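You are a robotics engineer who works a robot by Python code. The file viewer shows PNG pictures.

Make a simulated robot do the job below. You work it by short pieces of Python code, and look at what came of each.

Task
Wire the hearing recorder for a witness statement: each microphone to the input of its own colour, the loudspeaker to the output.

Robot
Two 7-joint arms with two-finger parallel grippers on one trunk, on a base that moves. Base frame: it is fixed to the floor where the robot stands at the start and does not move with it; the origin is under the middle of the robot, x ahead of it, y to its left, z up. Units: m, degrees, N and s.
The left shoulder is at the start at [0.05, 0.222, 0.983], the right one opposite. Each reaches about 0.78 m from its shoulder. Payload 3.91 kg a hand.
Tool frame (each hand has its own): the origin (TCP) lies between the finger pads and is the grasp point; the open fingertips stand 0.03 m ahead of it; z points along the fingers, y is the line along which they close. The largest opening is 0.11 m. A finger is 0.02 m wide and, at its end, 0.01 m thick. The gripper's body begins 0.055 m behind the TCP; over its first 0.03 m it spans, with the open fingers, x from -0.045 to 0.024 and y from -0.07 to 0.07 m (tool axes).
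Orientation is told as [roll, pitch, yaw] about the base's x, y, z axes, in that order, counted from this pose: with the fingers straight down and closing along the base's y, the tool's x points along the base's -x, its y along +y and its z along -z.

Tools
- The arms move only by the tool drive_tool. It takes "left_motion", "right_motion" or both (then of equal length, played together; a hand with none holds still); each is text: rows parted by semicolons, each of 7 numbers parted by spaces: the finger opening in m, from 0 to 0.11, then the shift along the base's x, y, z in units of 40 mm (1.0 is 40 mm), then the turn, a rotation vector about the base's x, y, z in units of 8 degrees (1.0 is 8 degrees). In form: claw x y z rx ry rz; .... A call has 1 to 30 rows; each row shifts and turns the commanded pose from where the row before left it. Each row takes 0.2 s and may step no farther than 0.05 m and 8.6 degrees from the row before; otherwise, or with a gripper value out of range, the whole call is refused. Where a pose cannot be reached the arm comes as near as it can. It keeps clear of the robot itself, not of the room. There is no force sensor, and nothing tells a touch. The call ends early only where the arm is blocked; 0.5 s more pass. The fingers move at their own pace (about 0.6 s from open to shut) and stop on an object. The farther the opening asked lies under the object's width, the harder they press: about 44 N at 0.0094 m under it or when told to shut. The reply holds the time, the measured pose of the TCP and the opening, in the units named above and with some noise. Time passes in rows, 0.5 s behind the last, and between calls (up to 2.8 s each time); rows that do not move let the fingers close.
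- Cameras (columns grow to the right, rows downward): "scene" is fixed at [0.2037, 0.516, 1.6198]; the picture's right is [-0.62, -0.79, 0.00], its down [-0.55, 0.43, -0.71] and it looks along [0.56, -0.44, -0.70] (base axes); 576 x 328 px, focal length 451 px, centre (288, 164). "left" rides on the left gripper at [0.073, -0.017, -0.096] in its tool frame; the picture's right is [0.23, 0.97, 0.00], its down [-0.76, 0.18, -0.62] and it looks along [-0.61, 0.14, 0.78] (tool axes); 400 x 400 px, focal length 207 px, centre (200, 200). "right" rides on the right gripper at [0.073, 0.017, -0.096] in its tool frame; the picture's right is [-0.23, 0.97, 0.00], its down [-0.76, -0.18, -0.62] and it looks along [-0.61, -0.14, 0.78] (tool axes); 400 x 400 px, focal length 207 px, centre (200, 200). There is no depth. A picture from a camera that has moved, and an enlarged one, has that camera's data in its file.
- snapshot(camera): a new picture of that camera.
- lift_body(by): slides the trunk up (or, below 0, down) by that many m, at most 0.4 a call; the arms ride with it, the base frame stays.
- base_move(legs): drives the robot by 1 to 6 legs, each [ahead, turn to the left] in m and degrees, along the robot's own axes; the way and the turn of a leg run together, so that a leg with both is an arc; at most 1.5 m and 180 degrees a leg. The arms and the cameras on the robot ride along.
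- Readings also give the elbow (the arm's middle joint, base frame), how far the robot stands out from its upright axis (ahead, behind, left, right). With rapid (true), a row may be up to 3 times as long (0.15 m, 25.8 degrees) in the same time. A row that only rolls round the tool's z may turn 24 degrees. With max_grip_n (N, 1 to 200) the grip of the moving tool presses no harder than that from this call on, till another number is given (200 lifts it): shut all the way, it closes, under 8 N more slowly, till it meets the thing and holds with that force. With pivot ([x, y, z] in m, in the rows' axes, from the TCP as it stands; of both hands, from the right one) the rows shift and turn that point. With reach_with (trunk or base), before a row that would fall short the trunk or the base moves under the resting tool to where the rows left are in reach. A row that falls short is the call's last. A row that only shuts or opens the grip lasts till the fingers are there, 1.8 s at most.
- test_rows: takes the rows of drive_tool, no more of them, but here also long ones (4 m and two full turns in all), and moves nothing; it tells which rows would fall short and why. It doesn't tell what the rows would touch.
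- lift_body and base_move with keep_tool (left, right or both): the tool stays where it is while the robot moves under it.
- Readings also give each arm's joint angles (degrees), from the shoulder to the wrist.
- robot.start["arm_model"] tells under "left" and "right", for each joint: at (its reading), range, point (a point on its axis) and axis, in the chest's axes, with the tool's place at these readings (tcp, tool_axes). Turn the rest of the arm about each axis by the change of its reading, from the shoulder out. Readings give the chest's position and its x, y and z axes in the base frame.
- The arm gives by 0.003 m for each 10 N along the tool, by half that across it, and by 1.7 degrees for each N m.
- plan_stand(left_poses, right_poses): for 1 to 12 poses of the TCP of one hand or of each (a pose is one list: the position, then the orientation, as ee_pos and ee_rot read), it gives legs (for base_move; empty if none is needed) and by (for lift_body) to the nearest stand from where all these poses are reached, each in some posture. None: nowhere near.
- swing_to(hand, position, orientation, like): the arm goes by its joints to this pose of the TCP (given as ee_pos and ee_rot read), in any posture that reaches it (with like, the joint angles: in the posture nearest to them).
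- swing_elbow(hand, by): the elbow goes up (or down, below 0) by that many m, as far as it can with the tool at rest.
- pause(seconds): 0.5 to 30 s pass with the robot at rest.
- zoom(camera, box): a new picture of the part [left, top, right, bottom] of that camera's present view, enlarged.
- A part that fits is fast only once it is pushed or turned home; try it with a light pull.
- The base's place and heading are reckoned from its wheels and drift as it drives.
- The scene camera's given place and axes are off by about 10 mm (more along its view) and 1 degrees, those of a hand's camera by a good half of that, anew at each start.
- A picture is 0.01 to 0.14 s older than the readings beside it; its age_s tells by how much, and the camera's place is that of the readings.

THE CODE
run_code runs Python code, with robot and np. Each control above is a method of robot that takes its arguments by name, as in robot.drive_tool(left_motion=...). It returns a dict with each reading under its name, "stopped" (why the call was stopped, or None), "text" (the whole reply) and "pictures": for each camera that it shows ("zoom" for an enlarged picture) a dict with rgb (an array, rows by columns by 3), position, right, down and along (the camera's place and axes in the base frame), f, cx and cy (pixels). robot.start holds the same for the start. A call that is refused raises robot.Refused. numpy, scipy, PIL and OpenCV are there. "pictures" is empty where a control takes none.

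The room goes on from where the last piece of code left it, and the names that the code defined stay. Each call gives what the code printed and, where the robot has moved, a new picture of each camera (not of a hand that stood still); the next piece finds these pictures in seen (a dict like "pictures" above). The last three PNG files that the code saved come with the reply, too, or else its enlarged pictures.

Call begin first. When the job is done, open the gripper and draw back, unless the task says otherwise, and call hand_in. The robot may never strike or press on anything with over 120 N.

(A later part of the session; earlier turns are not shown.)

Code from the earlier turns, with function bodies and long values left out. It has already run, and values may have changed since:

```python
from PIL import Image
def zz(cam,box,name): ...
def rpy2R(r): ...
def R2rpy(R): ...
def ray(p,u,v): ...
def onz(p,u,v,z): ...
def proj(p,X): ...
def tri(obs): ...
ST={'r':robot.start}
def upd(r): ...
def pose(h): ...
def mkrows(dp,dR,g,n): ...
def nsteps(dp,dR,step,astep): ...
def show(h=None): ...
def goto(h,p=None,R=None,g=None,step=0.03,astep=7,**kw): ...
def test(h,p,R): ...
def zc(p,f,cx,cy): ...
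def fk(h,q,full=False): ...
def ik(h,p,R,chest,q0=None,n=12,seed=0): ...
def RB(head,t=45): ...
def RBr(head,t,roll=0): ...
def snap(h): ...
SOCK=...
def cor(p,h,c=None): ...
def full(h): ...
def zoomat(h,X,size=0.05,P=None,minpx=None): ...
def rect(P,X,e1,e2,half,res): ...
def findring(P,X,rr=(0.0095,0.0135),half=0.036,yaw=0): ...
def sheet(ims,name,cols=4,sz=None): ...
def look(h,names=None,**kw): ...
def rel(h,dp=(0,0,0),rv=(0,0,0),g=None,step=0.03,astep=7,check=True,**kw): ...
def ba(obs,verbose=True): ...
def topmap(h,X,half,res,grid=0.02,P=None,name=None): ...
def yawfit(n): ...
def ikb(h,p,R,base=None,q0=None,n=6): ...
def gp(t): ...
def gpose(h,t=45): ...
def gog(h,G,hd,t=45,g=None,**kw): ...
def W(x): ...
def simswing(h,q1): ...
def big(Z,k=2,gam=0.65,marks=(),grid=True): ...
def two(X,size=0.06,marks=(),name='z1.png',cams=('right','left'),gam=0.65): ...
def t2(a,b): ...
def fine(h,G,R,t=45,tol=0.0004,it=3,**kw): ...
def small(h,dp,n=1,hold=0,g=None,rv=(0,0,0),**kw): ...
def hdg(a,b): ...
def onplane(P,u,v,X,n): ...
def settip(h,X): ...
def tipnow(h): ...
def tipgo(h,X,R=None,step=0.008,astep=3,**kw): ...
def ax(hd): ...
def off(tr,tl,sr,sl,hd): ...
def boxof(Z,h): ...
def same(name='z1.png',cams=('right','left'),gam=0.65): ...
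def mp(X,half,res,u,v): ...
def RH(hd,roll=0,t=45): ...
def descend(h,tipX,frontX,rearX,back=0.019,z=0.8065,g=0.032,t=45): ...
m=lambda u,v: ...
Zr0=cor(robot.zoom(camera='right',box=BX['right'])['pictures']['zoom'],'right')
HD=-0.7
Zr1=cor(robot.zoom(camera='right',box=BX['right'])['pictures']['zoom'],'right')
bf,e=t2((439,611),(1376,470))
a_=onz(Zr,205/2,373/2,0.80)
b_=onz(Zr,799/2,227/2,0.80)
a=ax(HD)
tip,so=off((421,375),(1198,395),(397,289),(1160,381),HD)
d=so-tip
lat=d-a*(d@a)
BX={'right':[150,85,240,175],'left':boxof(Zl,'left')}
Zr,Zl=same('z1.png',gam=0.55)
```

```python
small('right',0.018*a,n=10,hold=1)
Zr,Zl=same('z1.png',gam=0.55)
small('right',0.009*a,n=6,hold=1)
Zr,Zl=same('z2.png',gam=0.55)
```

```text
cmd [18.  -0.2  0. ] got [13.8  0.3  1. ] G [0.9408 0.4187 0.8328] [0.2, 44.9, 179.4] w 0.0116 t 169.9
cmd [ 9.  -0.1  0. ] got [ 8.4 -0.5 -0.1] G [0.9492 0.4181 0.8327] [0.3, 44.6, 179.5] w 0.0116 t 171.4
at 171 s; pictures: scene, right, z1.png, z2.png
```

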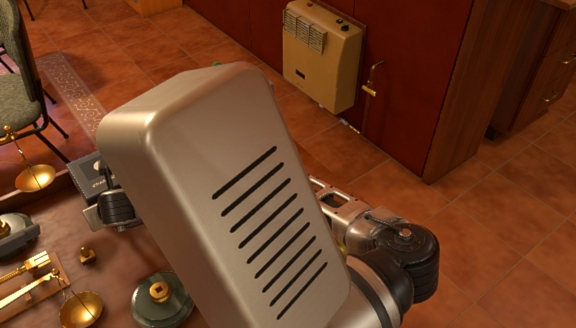

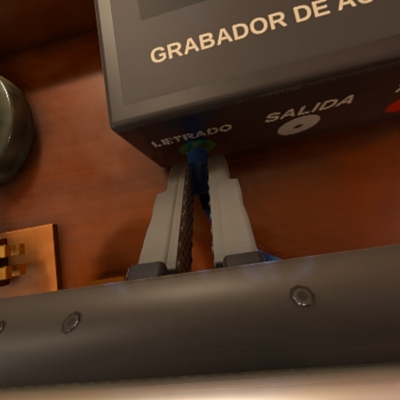

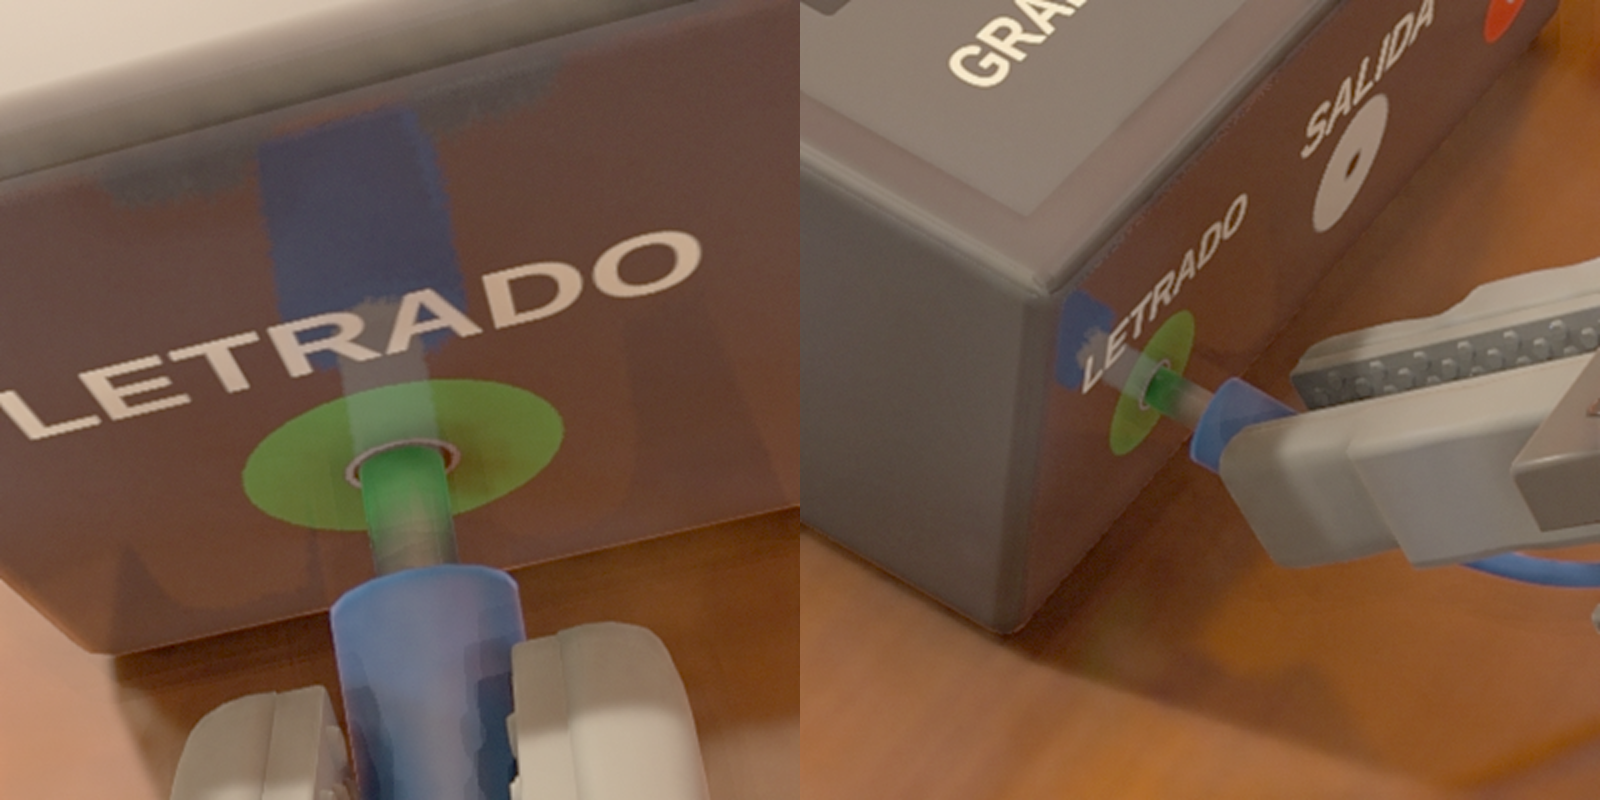

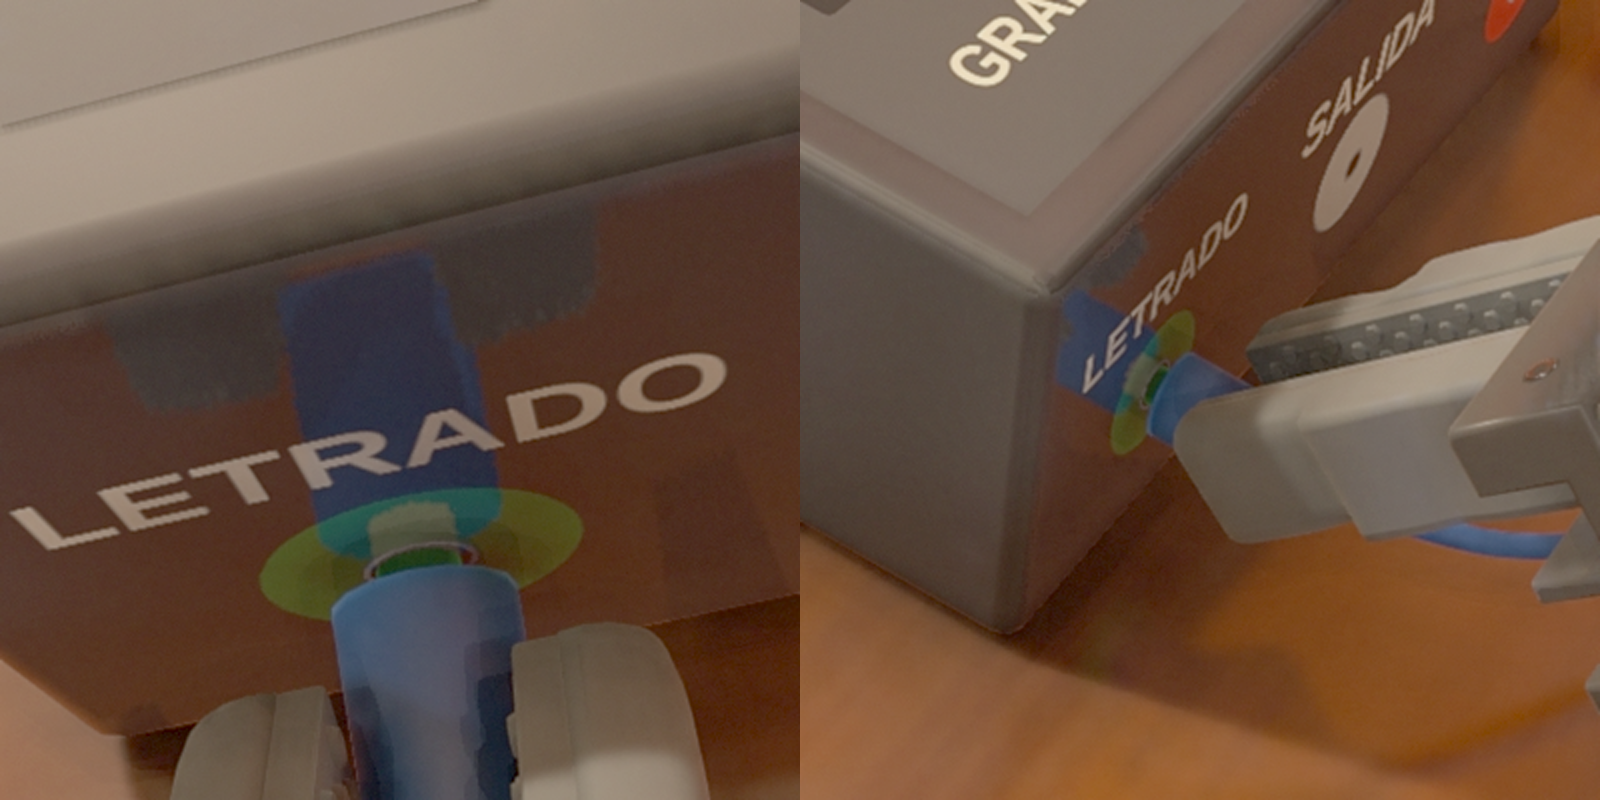

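```python
BX['right']=[162,118,229,185]
small('right',0.0035*a,n=3,hold=1)
Zr,Zl=same('z1.png',gam=0.55)
small('right',0.002*a,n=3,hold=1)
Zr,Zl=same('z2.png',gam=0.55)
```

```text
cmd [ 3.5 -0.   0. ] got [ 3.3 -0.2 -0.1] G [0.9525 0.4179 0.8326] [0.3, 44.6, 179.5] w 0.0116 t 172.3
cmd [ 2. -0.  0.] got [0.  0.1 0.1] G [0.9525 0.418  0.8327] [0.4, 44.4, 179.5] w 0.0116 t 173.2
at 173 s; pictures: scene, right, z1.png, z2.png
```

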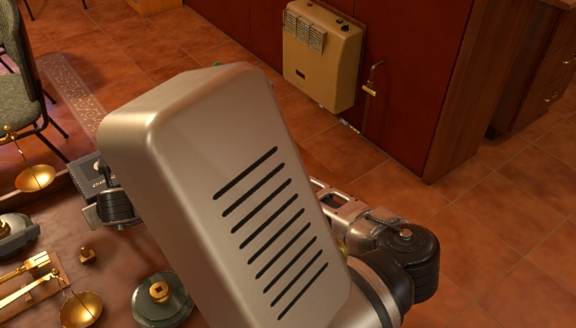

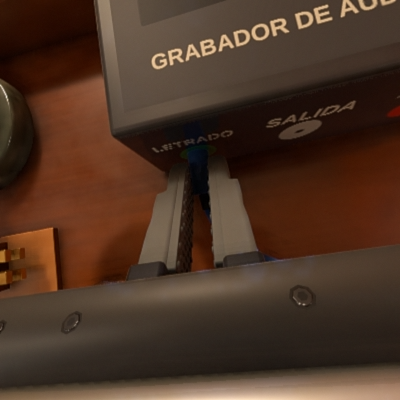

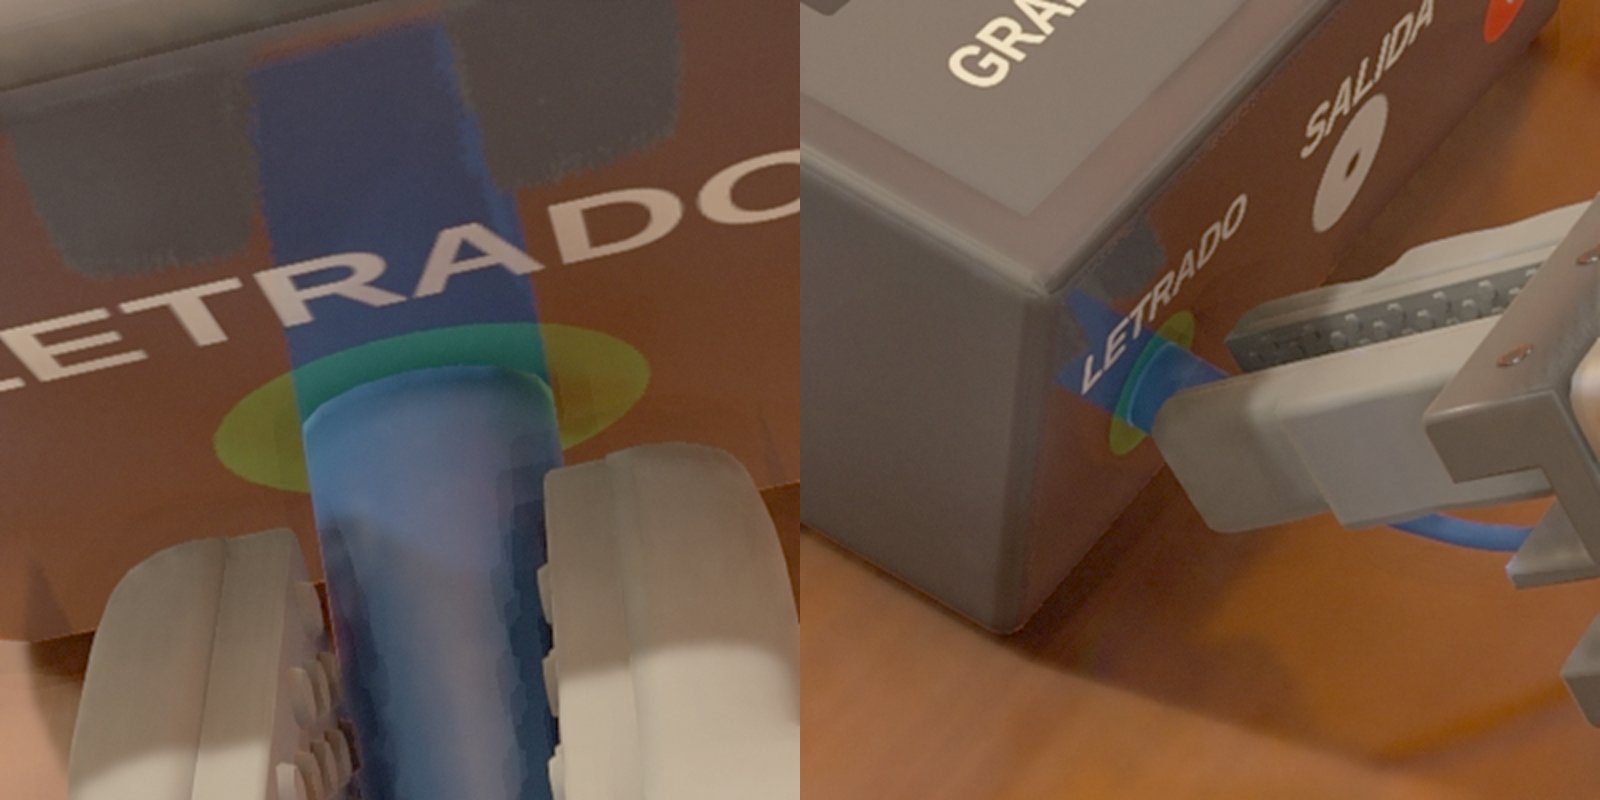

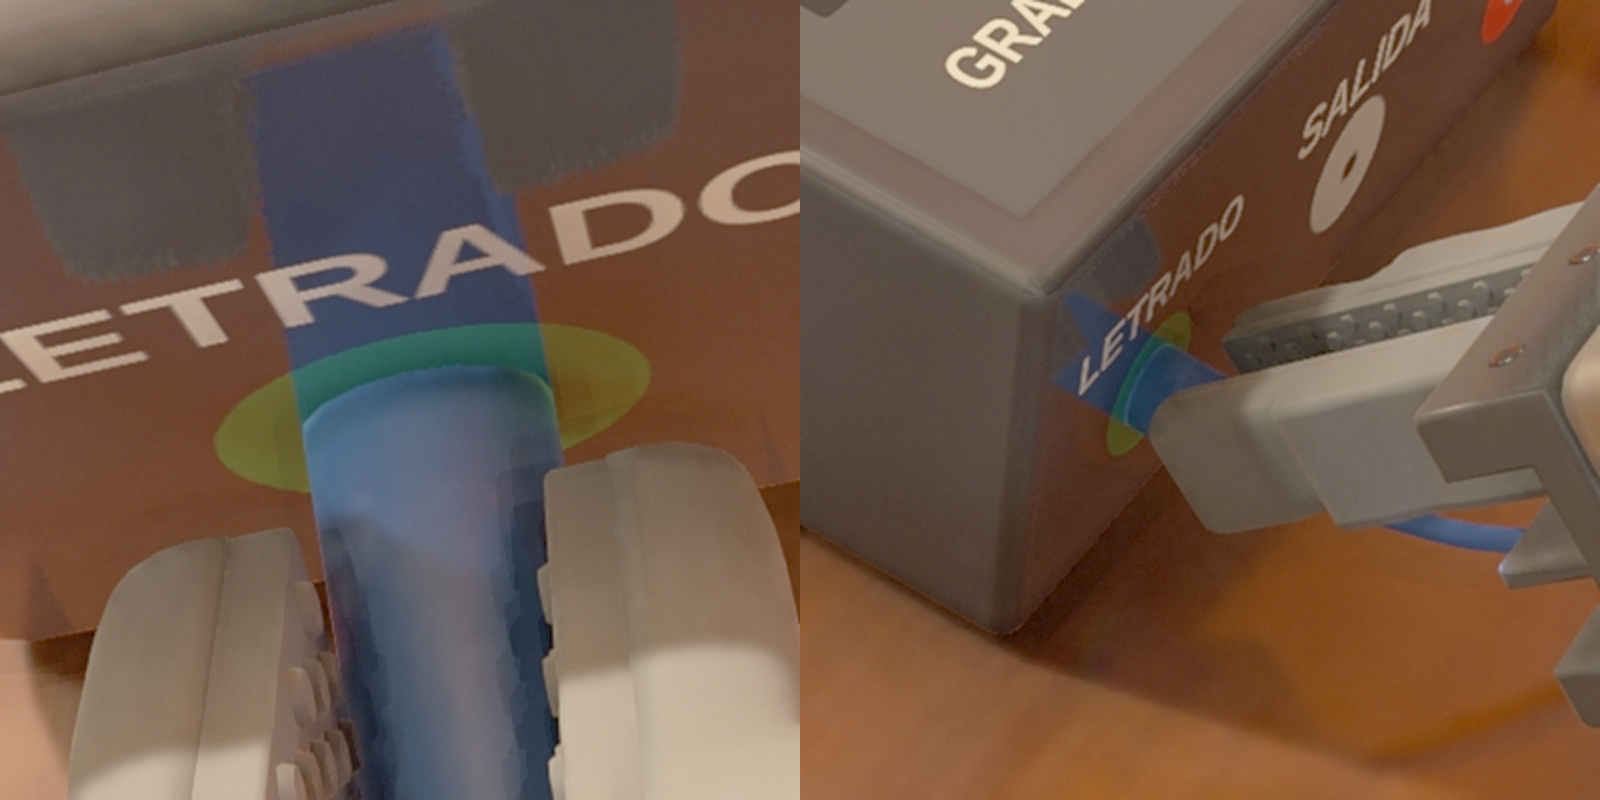

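```python
def finish(a,pull=0.007,back=0.003,ret=(-0.035,0,0.035),name='z1.png'):
    small('right',-pull*a,n=5,hold=1)
    same(name,gam=0.55)
    small('right',back*a,n=2,hold=1)
    small('right',[0,0,0],g=0.032,hold=1)
    small('right',ret,n=4,hold=1)
finish(a)
Zr,Zl=two(so-[0.02,0,0],size=0.09,name='z2.png',gam=0.55)
gog('right',[0.82,0.34,0.92],15)
goto('right',[0.70,0.19,1.02],RB(40,35),g=0.11);show('right')
upd(robot.pause(seconds=0.5))
topmap('right',[0.80,0.18,0.803],0.26,0.0006,0.05,name='z3.png',P=full('right'));
```

```text
cmd [-7.   0.1 -0. ] got [ 0.  -0.1 -0.4] G [0.9525 0.4179 0.8323] [0.2, 45.0, 179.6] w 0.0116 t 174.5
cmd [ 3. -0.  0.] got [-0.1  0.1  0.1] G [0.9525 0.418  0.8324] [0.3, 44.8, 179.6] w 0.0116 t 175.2
cmd [0 0 0] got [ 3.4 -0.3 -1.3] G [0.9559 0.4177 0.8311] [0.3, 44.8, 179.6] w 0.0316 t 176.0
cmd [-35.   0.  35.] got [-35.6  -1.1  35.3] G [0.9203 0.4165 0.8664] [0.3, 44.8, 179.5] w 0.0316 t 177.3
right [0.7001, 0.1907, 1.0232] [-0.5, 35.0, -140.2] w 0.11 q [84.9, 68.7, -56.8, 134.7, -86.8, 80.2, 27.9] elb [0.5077, -0.1258, 1.0683]
at 181 s; pictures: scene, right, z1.png, z2.png, z3.png
```

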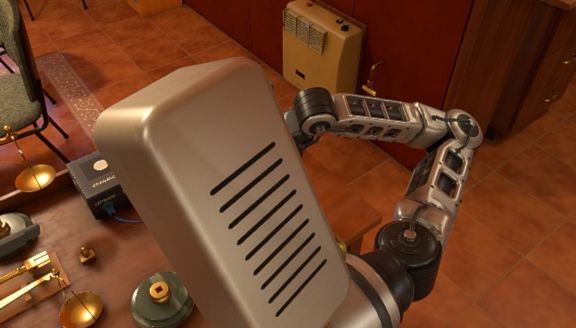

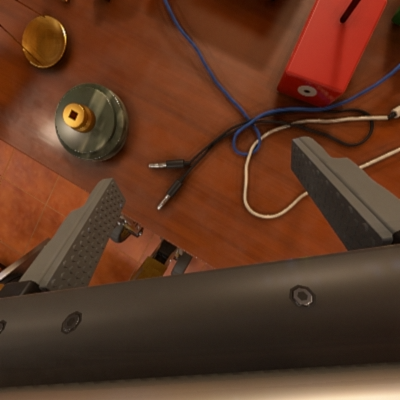

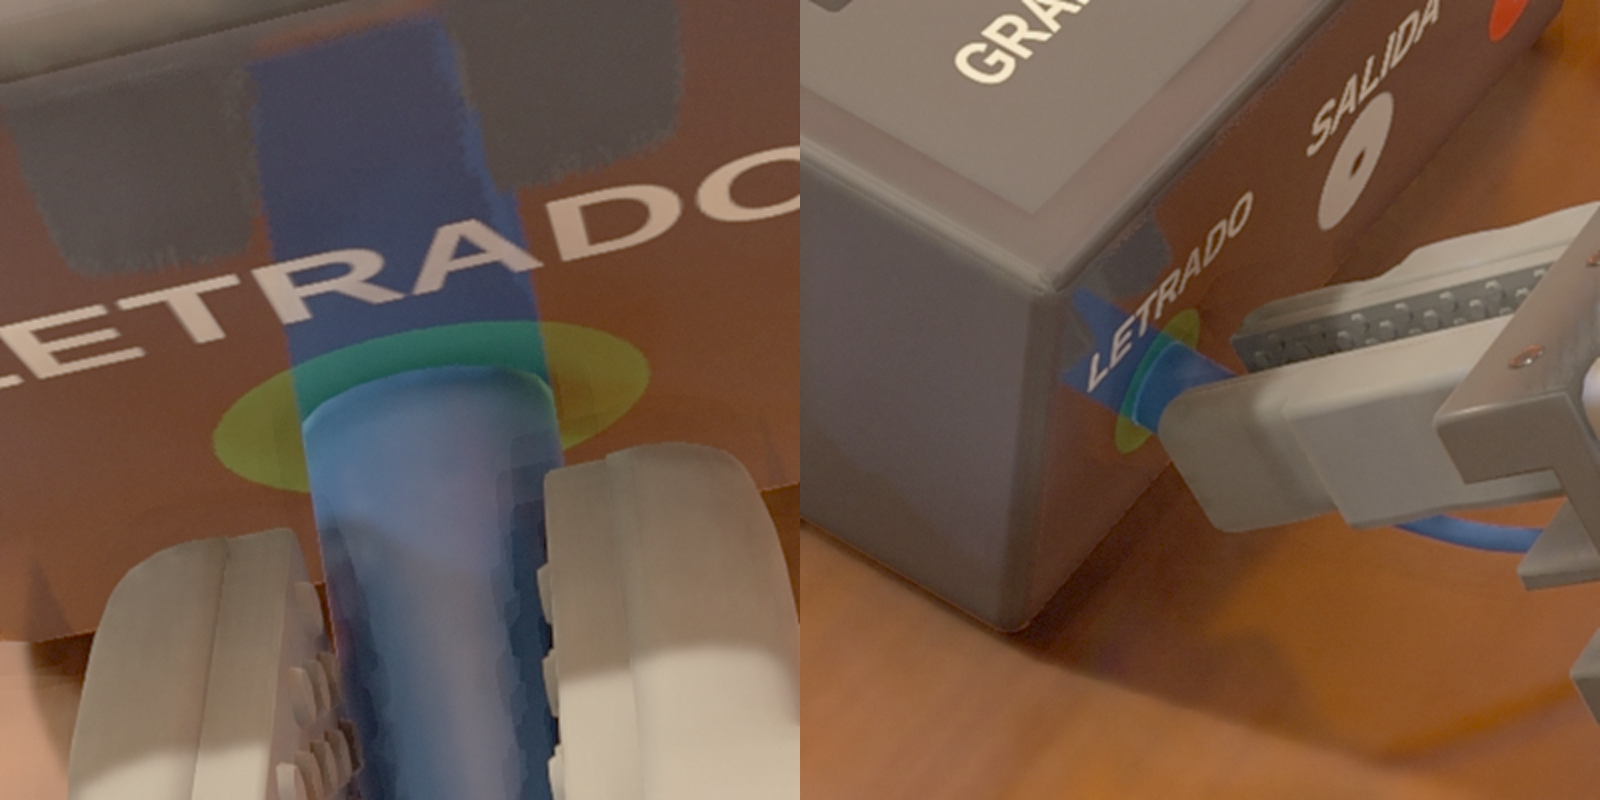

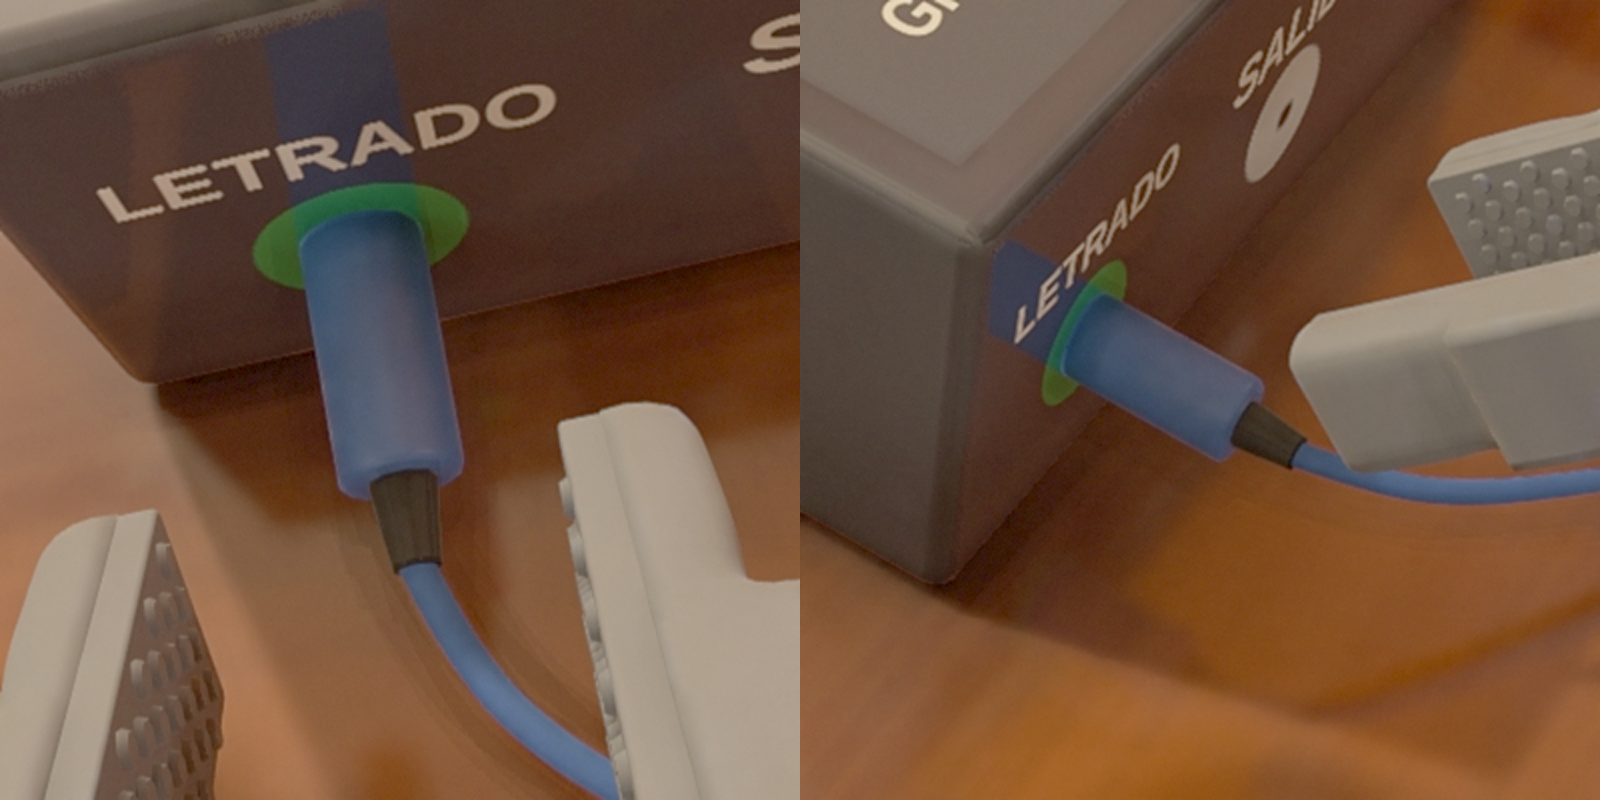

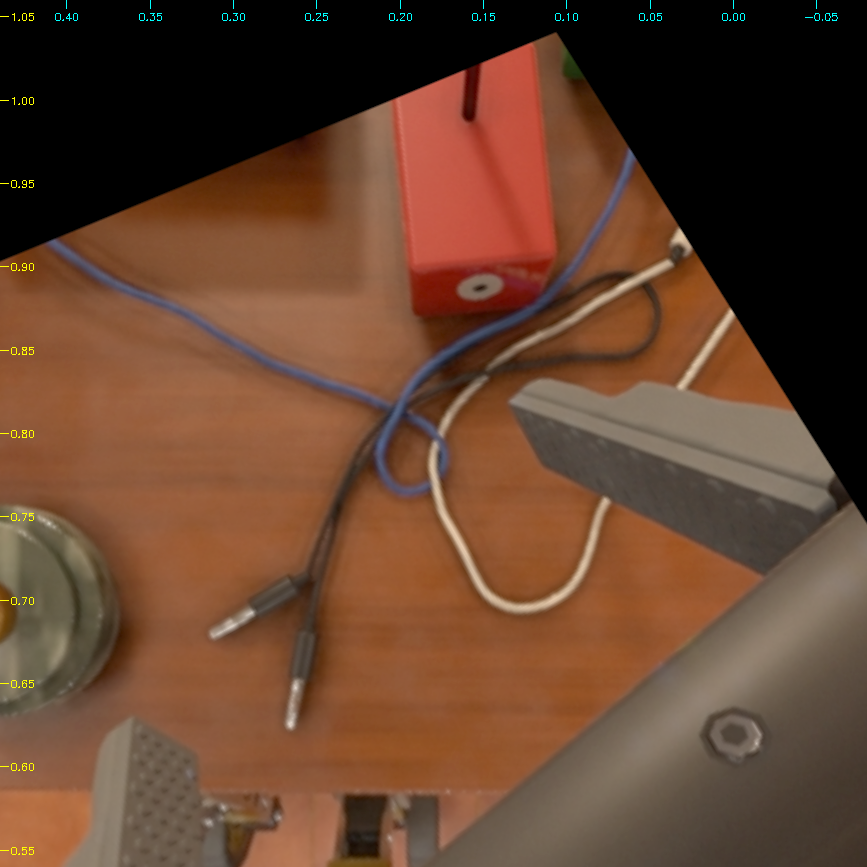

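```python
topmap('right',[0.70,0.26,0.805],0.09,0.00022,0.02,name='z1.png')
topmap('right',[0.83,0.14,0.803],0.12,0.0003,0.02,name='z2.png')
Z=zoomat('left',[0.82,0.15,0.81],0.3);Image.fromarray(big(Z)).save('z3.png')
```

```text
at 181 s; pictures: z1.png, z2.png, z3.png
```

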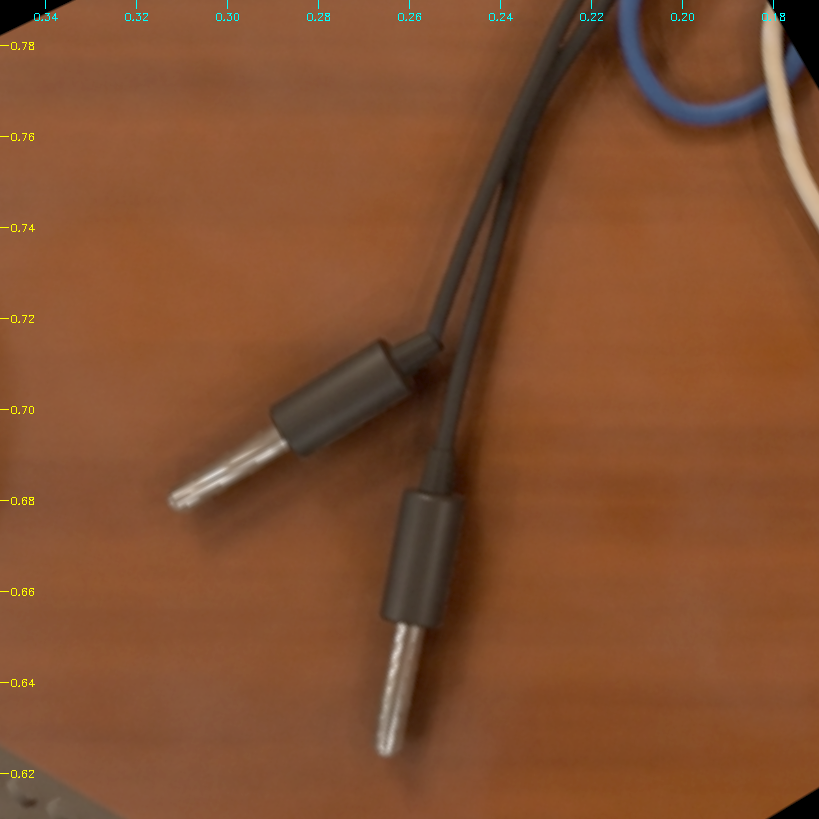

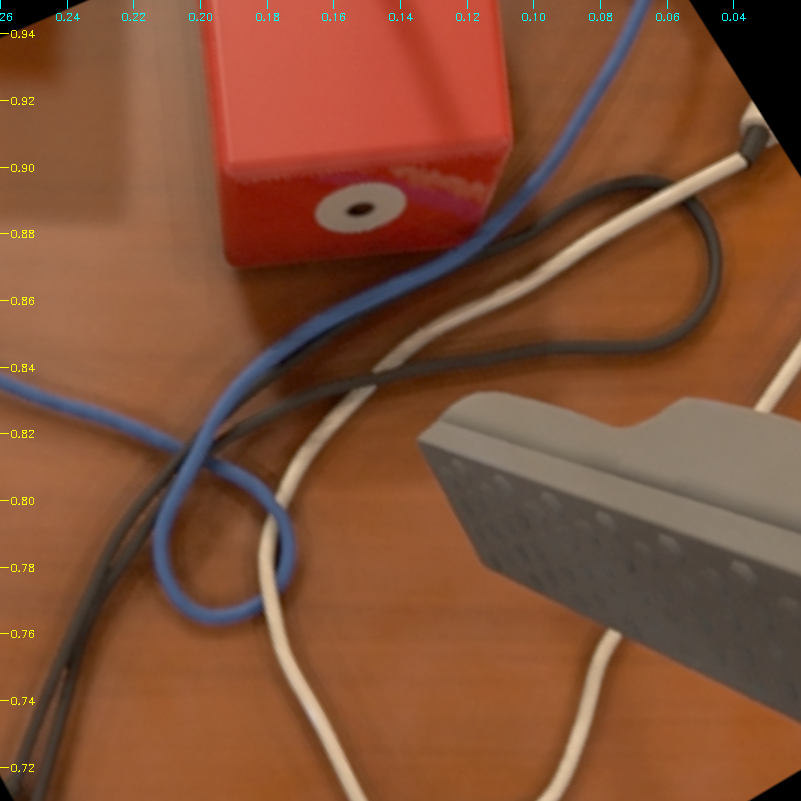

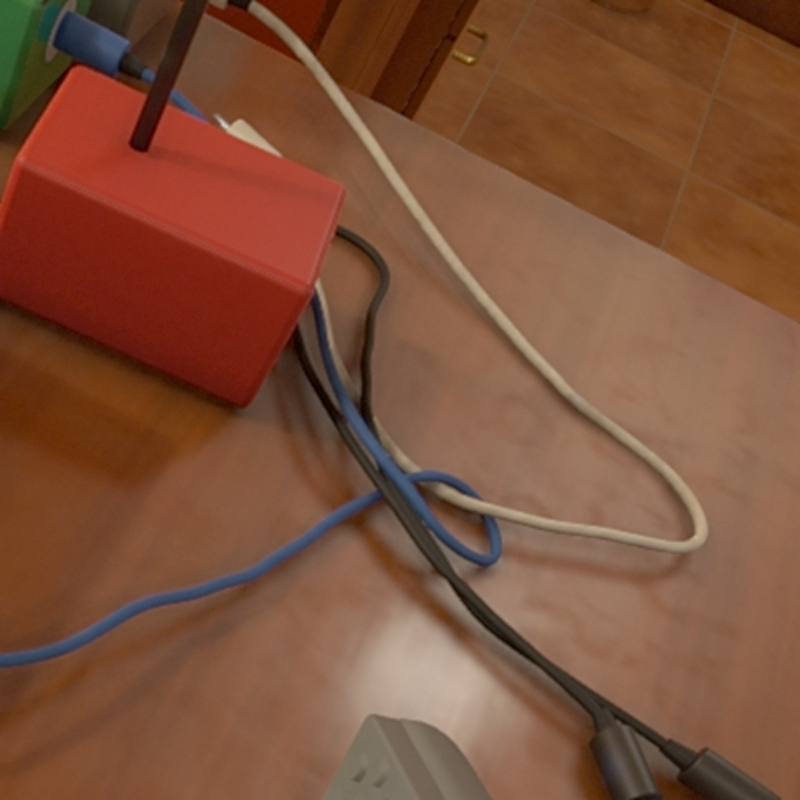

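```python
gog('right',[0.655,0.26,0.88],-10,t=0,g=0.032);show('right')
upd(robot.pause(seconds=0.5))
Xm=[0.665,0.26,0.807];topmap('right',Xm,0.06,0.00015,0.01,name='z1.png');
print(ST['r']['text'])
```

```text
right [0.664, 0.2586, 0.9023] [0.3, 0.3, 170.2] w 0.032 q [81.3, 38.5, -75.5, 125.2, -90.6, 101.7, 96.0] elb [0.6239, -0.024, 1.0342]
clock: 183.7
left_ee_pos: [0.8787, 0.5966, 1.0097]
left_ee_rot: [0.1, 70.0, 111.8]
left_width: 0.1097
left_joint angles: [72.0, 59.4, -62.2, 82.6, -43.4, 56.6, -61.6]
left_elbow: [0.5356, 0.8431, 1.0242]
right_ee_pos: [0.664, 0.2584, 0.9026]
right_ee_rot: [0.2, 0.3, 170.3]
right_width: 0.032
right_joint angles: [81.3, 38.6, -75.4, 125.3, -90.6, 101.6, 95.9]
right_elbow: [0.623, -0.0237, 1.0343]
trunk travel left (down, up): [-0.31, 0.173]
robot x, y, heading: [0.3306, 0.3661, 0.3]
stands out: [0.623, 0.293, 0.535, 0.457]
chest position: [0.3295, 0.3684, 1.0664]
chest axes: [[1.0, 0.0061, 0.0], [-0.0061, 1.0, 0.0], [0.0, 0.0, 1.0]]
at 184 s; pictures: scene, right, z1.png
```

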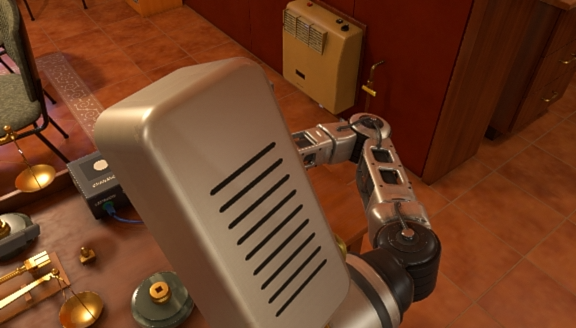

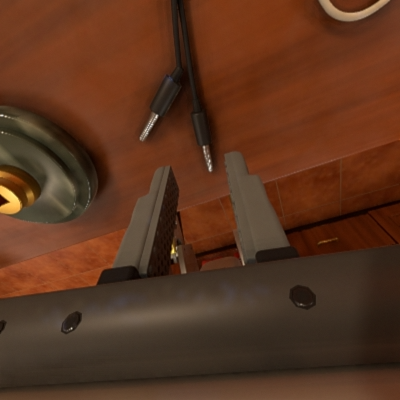

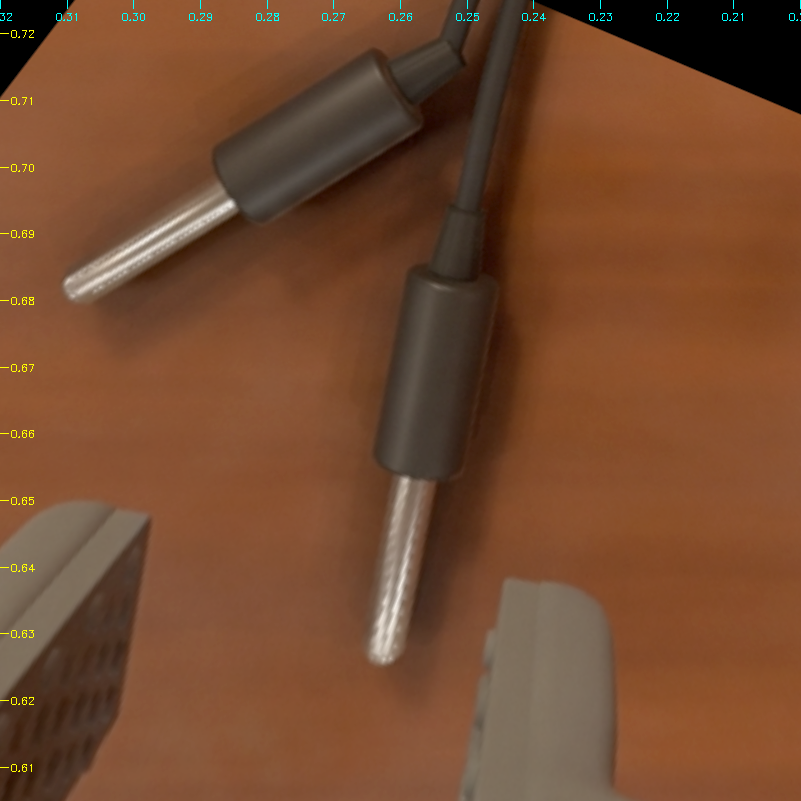

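```python
goto('right',[0.668,0.2549,0.85],RB(-10.3,0),g=0.03,step=0.015)
goto('right',[0.668,0.2549,0.831],RB(-10.3,0),step=0.006);show('right')
small('right',[0,0,0],g=0.0,hold=2)
small('right',[0,0,0.03],n=3)
for p,hd in [([0.665,0.20,0.865],25),([0.68,0.145,0.865],80),([0.715,0.12,0.865],140),([0.75,0.125,0.86],184)]:
    goto('right',p,RB(hd,0),step=0.012,astep=7);show('right')
Z=zoomat('left',[0.78,0.15,0.81],0.3);Image.fromarray(big(Z)).save('z3.png')
```

```text
right [0.6687, 0.2544, 0.8322] [0.0, 0.1, 169.8] w 0.0303 q [74.4, 40.3, -82.7, 124.1, -101.5, 94.3, 93.1] elb [0.6153, -0.0308, 1.0032]
cmd [0 0 0] got [-0.2 -0.1 -0.1] G [0.6628 0.2554 0.8062] [0.1, -0.3, 169.4] w 0.0119 t 186.9
cmd [ 0.  0. 30.] got [-1.4 -1.5 31.1] G [0.6614 0.2539 0.8373] [0.0, -0.3, 169.4] w 0.0119 t 187.9
right [0.6644, 0.1994, 0.8633] [-0.2, -0.1, -154.8] w 0.0119 q [77.2, 52.0, -78.7, 128.5, -95.3, 95.7, 50.7] elb [0.576, -0.0742, 1.0282]
right [0.6821, 0.1451, 0.865] [-0.1, 0.2, -100.3] w 0.0119 q [79.4, 61.7, -79.6, 125.9, -93.3, 93.7, -15.9] elb [0.5374, -0.1059, 1.0382]
right [0.7137, 0.1202, 0.8654] [0.3, 0.2, -39.8] w 0.0119 q [78.9, 62.4, -78.5, 118.1, -93.5, 93.6, -84.7] elb [0.533, -0.1034, 1.0374]
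right [0.7522, 0.1244, 0.8593] [-0.1, -0.2, 4.3] w 0.0119 q [81.4, 56.9, -81.4, 109.4, -94.2, 92.8, -131.9] elb [0.5591, -0.088, 1.0342]
at 196 s; pictures: scene, right, z3.png
```

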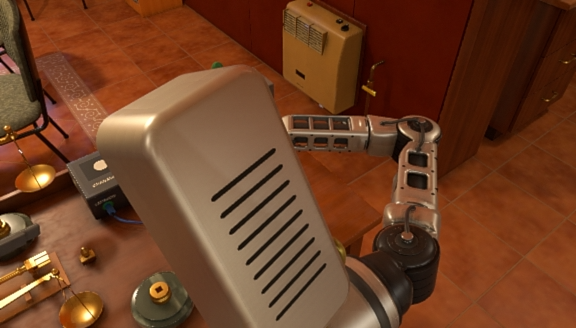

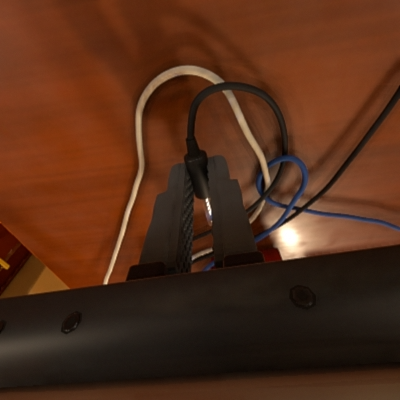

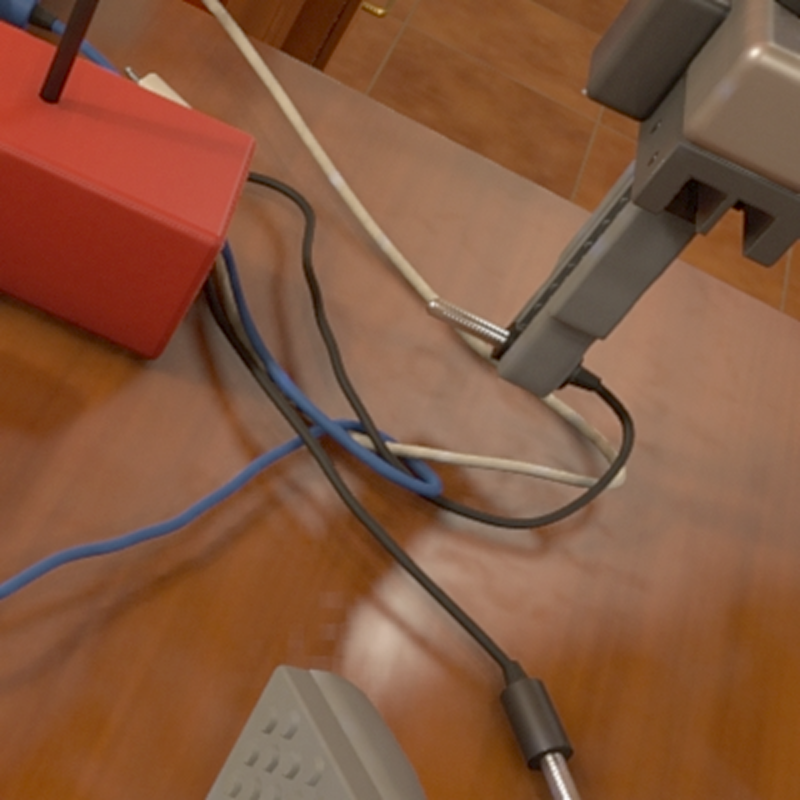

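```python
goto('right',[0.752,0.125,0.8315],RB(192,0),step=0.006)
small('right',[0,0,0],g=0.03,hold=1)
small('right',[0,0,0.08],n=4)
goto('right',[0.74,0.125,0.93],RB(100,10),astep=8)
goto('right',[0.735,0.125,0.92],RB(10,25),astep=8)
gog('right',[0.75,0.122,0.87],6,g=0.035);show('right')
upd(robot.pause(seconds=0.5))
Xm=[0.77,0.125,0.807];topmap('right',Xm,0.06,0.00015,0.01,name='z1.png');
```

```text
cmd [0 0 0] got [0.  0.1 0.1] G [0.7574 0.127  0.8064] [-0.2, -0.2, 11.7] w 0.0298 t 197.9
cmd [ 0.  0. 80.] got [-0.8 -0.4 81. ] G [0.7566 0.1266 0.8874] [-0.2, -0.2, 11.7] w 0.0297 t 199.2
right [0.7351, 0.1216, 0.891] [-0.4, 44.9, -174.7] w 0.0346 q [73.7, 79.3, -82.3, 142.1, -139.0, 65.5, 67.8] elb [0.4552, -0.1433, 1.045]
at 206 s; pictures: scene, right, z1.png
```

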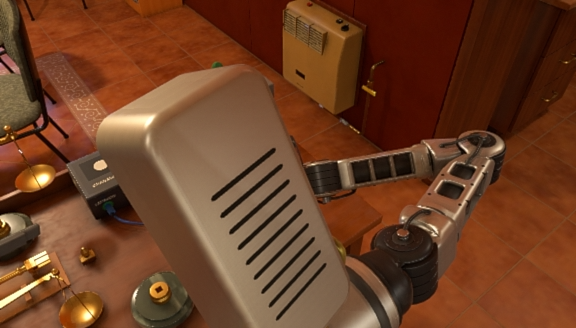

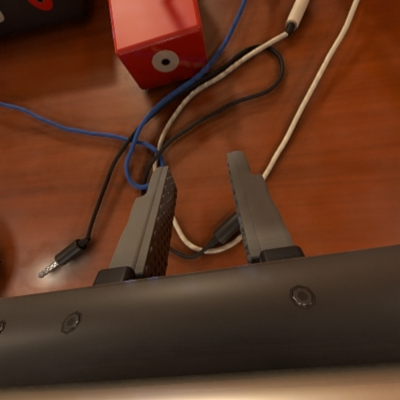

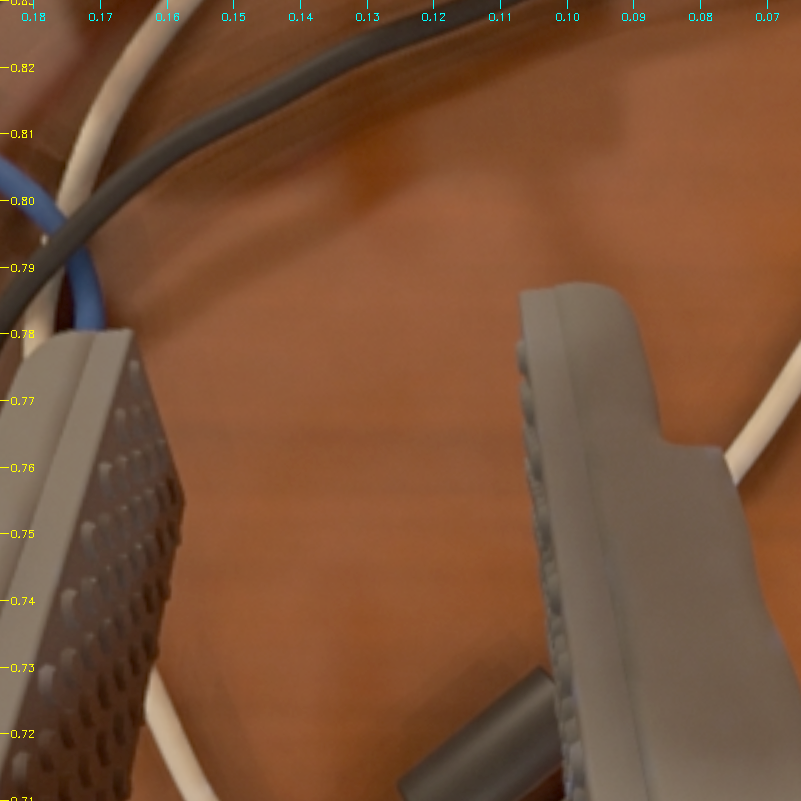

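```python
goto('right',[0.715,0.11,0.93],RB(-10,20),g=0.1);show('right')
upd(robot.pause(seconds=0.5))
Xm=[0.73,0.12,0.807];topmap('right',Xm,0.08,0.0002,0.01,name='z1.png');
Z=zoomat('left',[0.74,0.12,0.81],0.2);Image.fromarray(big(Z)).save('z3.png')
```

```text
right [0.7148, 0.1096, 0.9303] [0.1, 19.8, 170.3] w 0.0992 q [82.7, 69.4, -73.0, 132.0, -104.0, 93.0, 70.6] elb [0.5068, -0.1242, 1.0647]
at 209 s; pictures: scene, right, z1.png, z3.png
```

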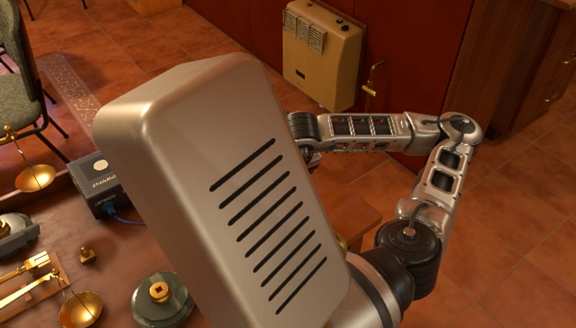

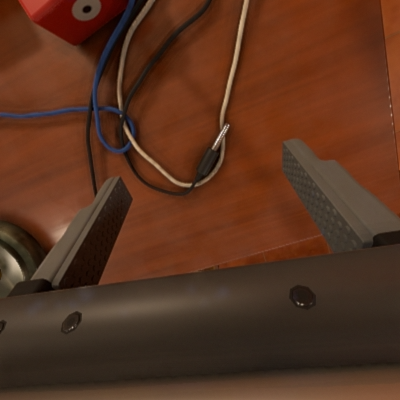

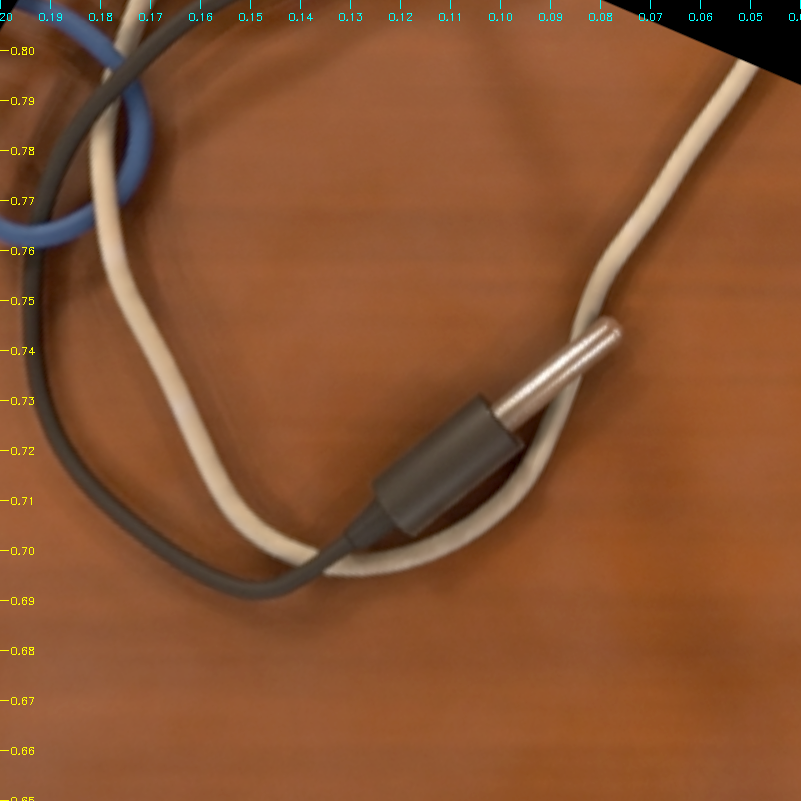

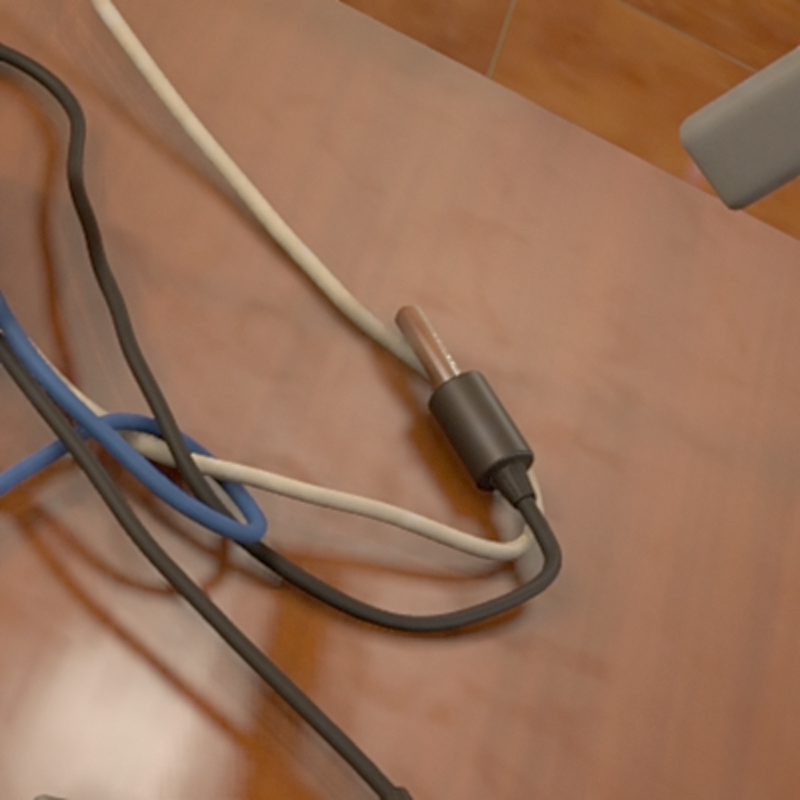

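```python
m=lambda u,v:mp(Xm,0.08,0.0002,u,v)
c=m(447,465);hd=hdg(m(617,324),m(394,510));print(c,hd)
goto('right',[c[0],c[1],0.87],RB(hd,0),g=0.026,step=0.02);show('right')
goto('right',[c[0],c[1],0.834],RB(hd,0),step=0.006);show('right')
small('right',[0,0,0],g=0.0,hold=2)
BX['right']=[140,100,260,220]
Za_=big(cor(robot.zoom(camera='right',box=BX['right'])['pictures']['zoom'],'right'))
Z=zoomat('left',[0.72,0.11,0.81],0.12);sheet([Za_,big(Z)],'z1.png')
```

```text
[0.717  0.1106 0.807 ] -50.16916621999223
right [0.7171, 0.1103, 0.8715] [0.3, 0.3, 129.5] w 0.0263 q [77.2, 63.1, -74.9, 117.5, -93.7, 96.2, 104.3] elb [0.5303, -0.1076, 1.0335]
right [0.7165, 0.1099, 0.8332] [-0.2, 0.0, 130.2] w 0.0263 q [72.6, 63.2, -77.0, 117.0, -98.3, 91.0, 103.0] elb [0.5288, -0.1091, 1.0189]
cmd [0 0 0] got [-0.3 -0.4  0.1] G [0.7125 0.1141 0.8074] [-0.1, 0.1, 130.1] w 0.0117 t 213.2
at 213 s; pictures: scene, right, z1.png
```

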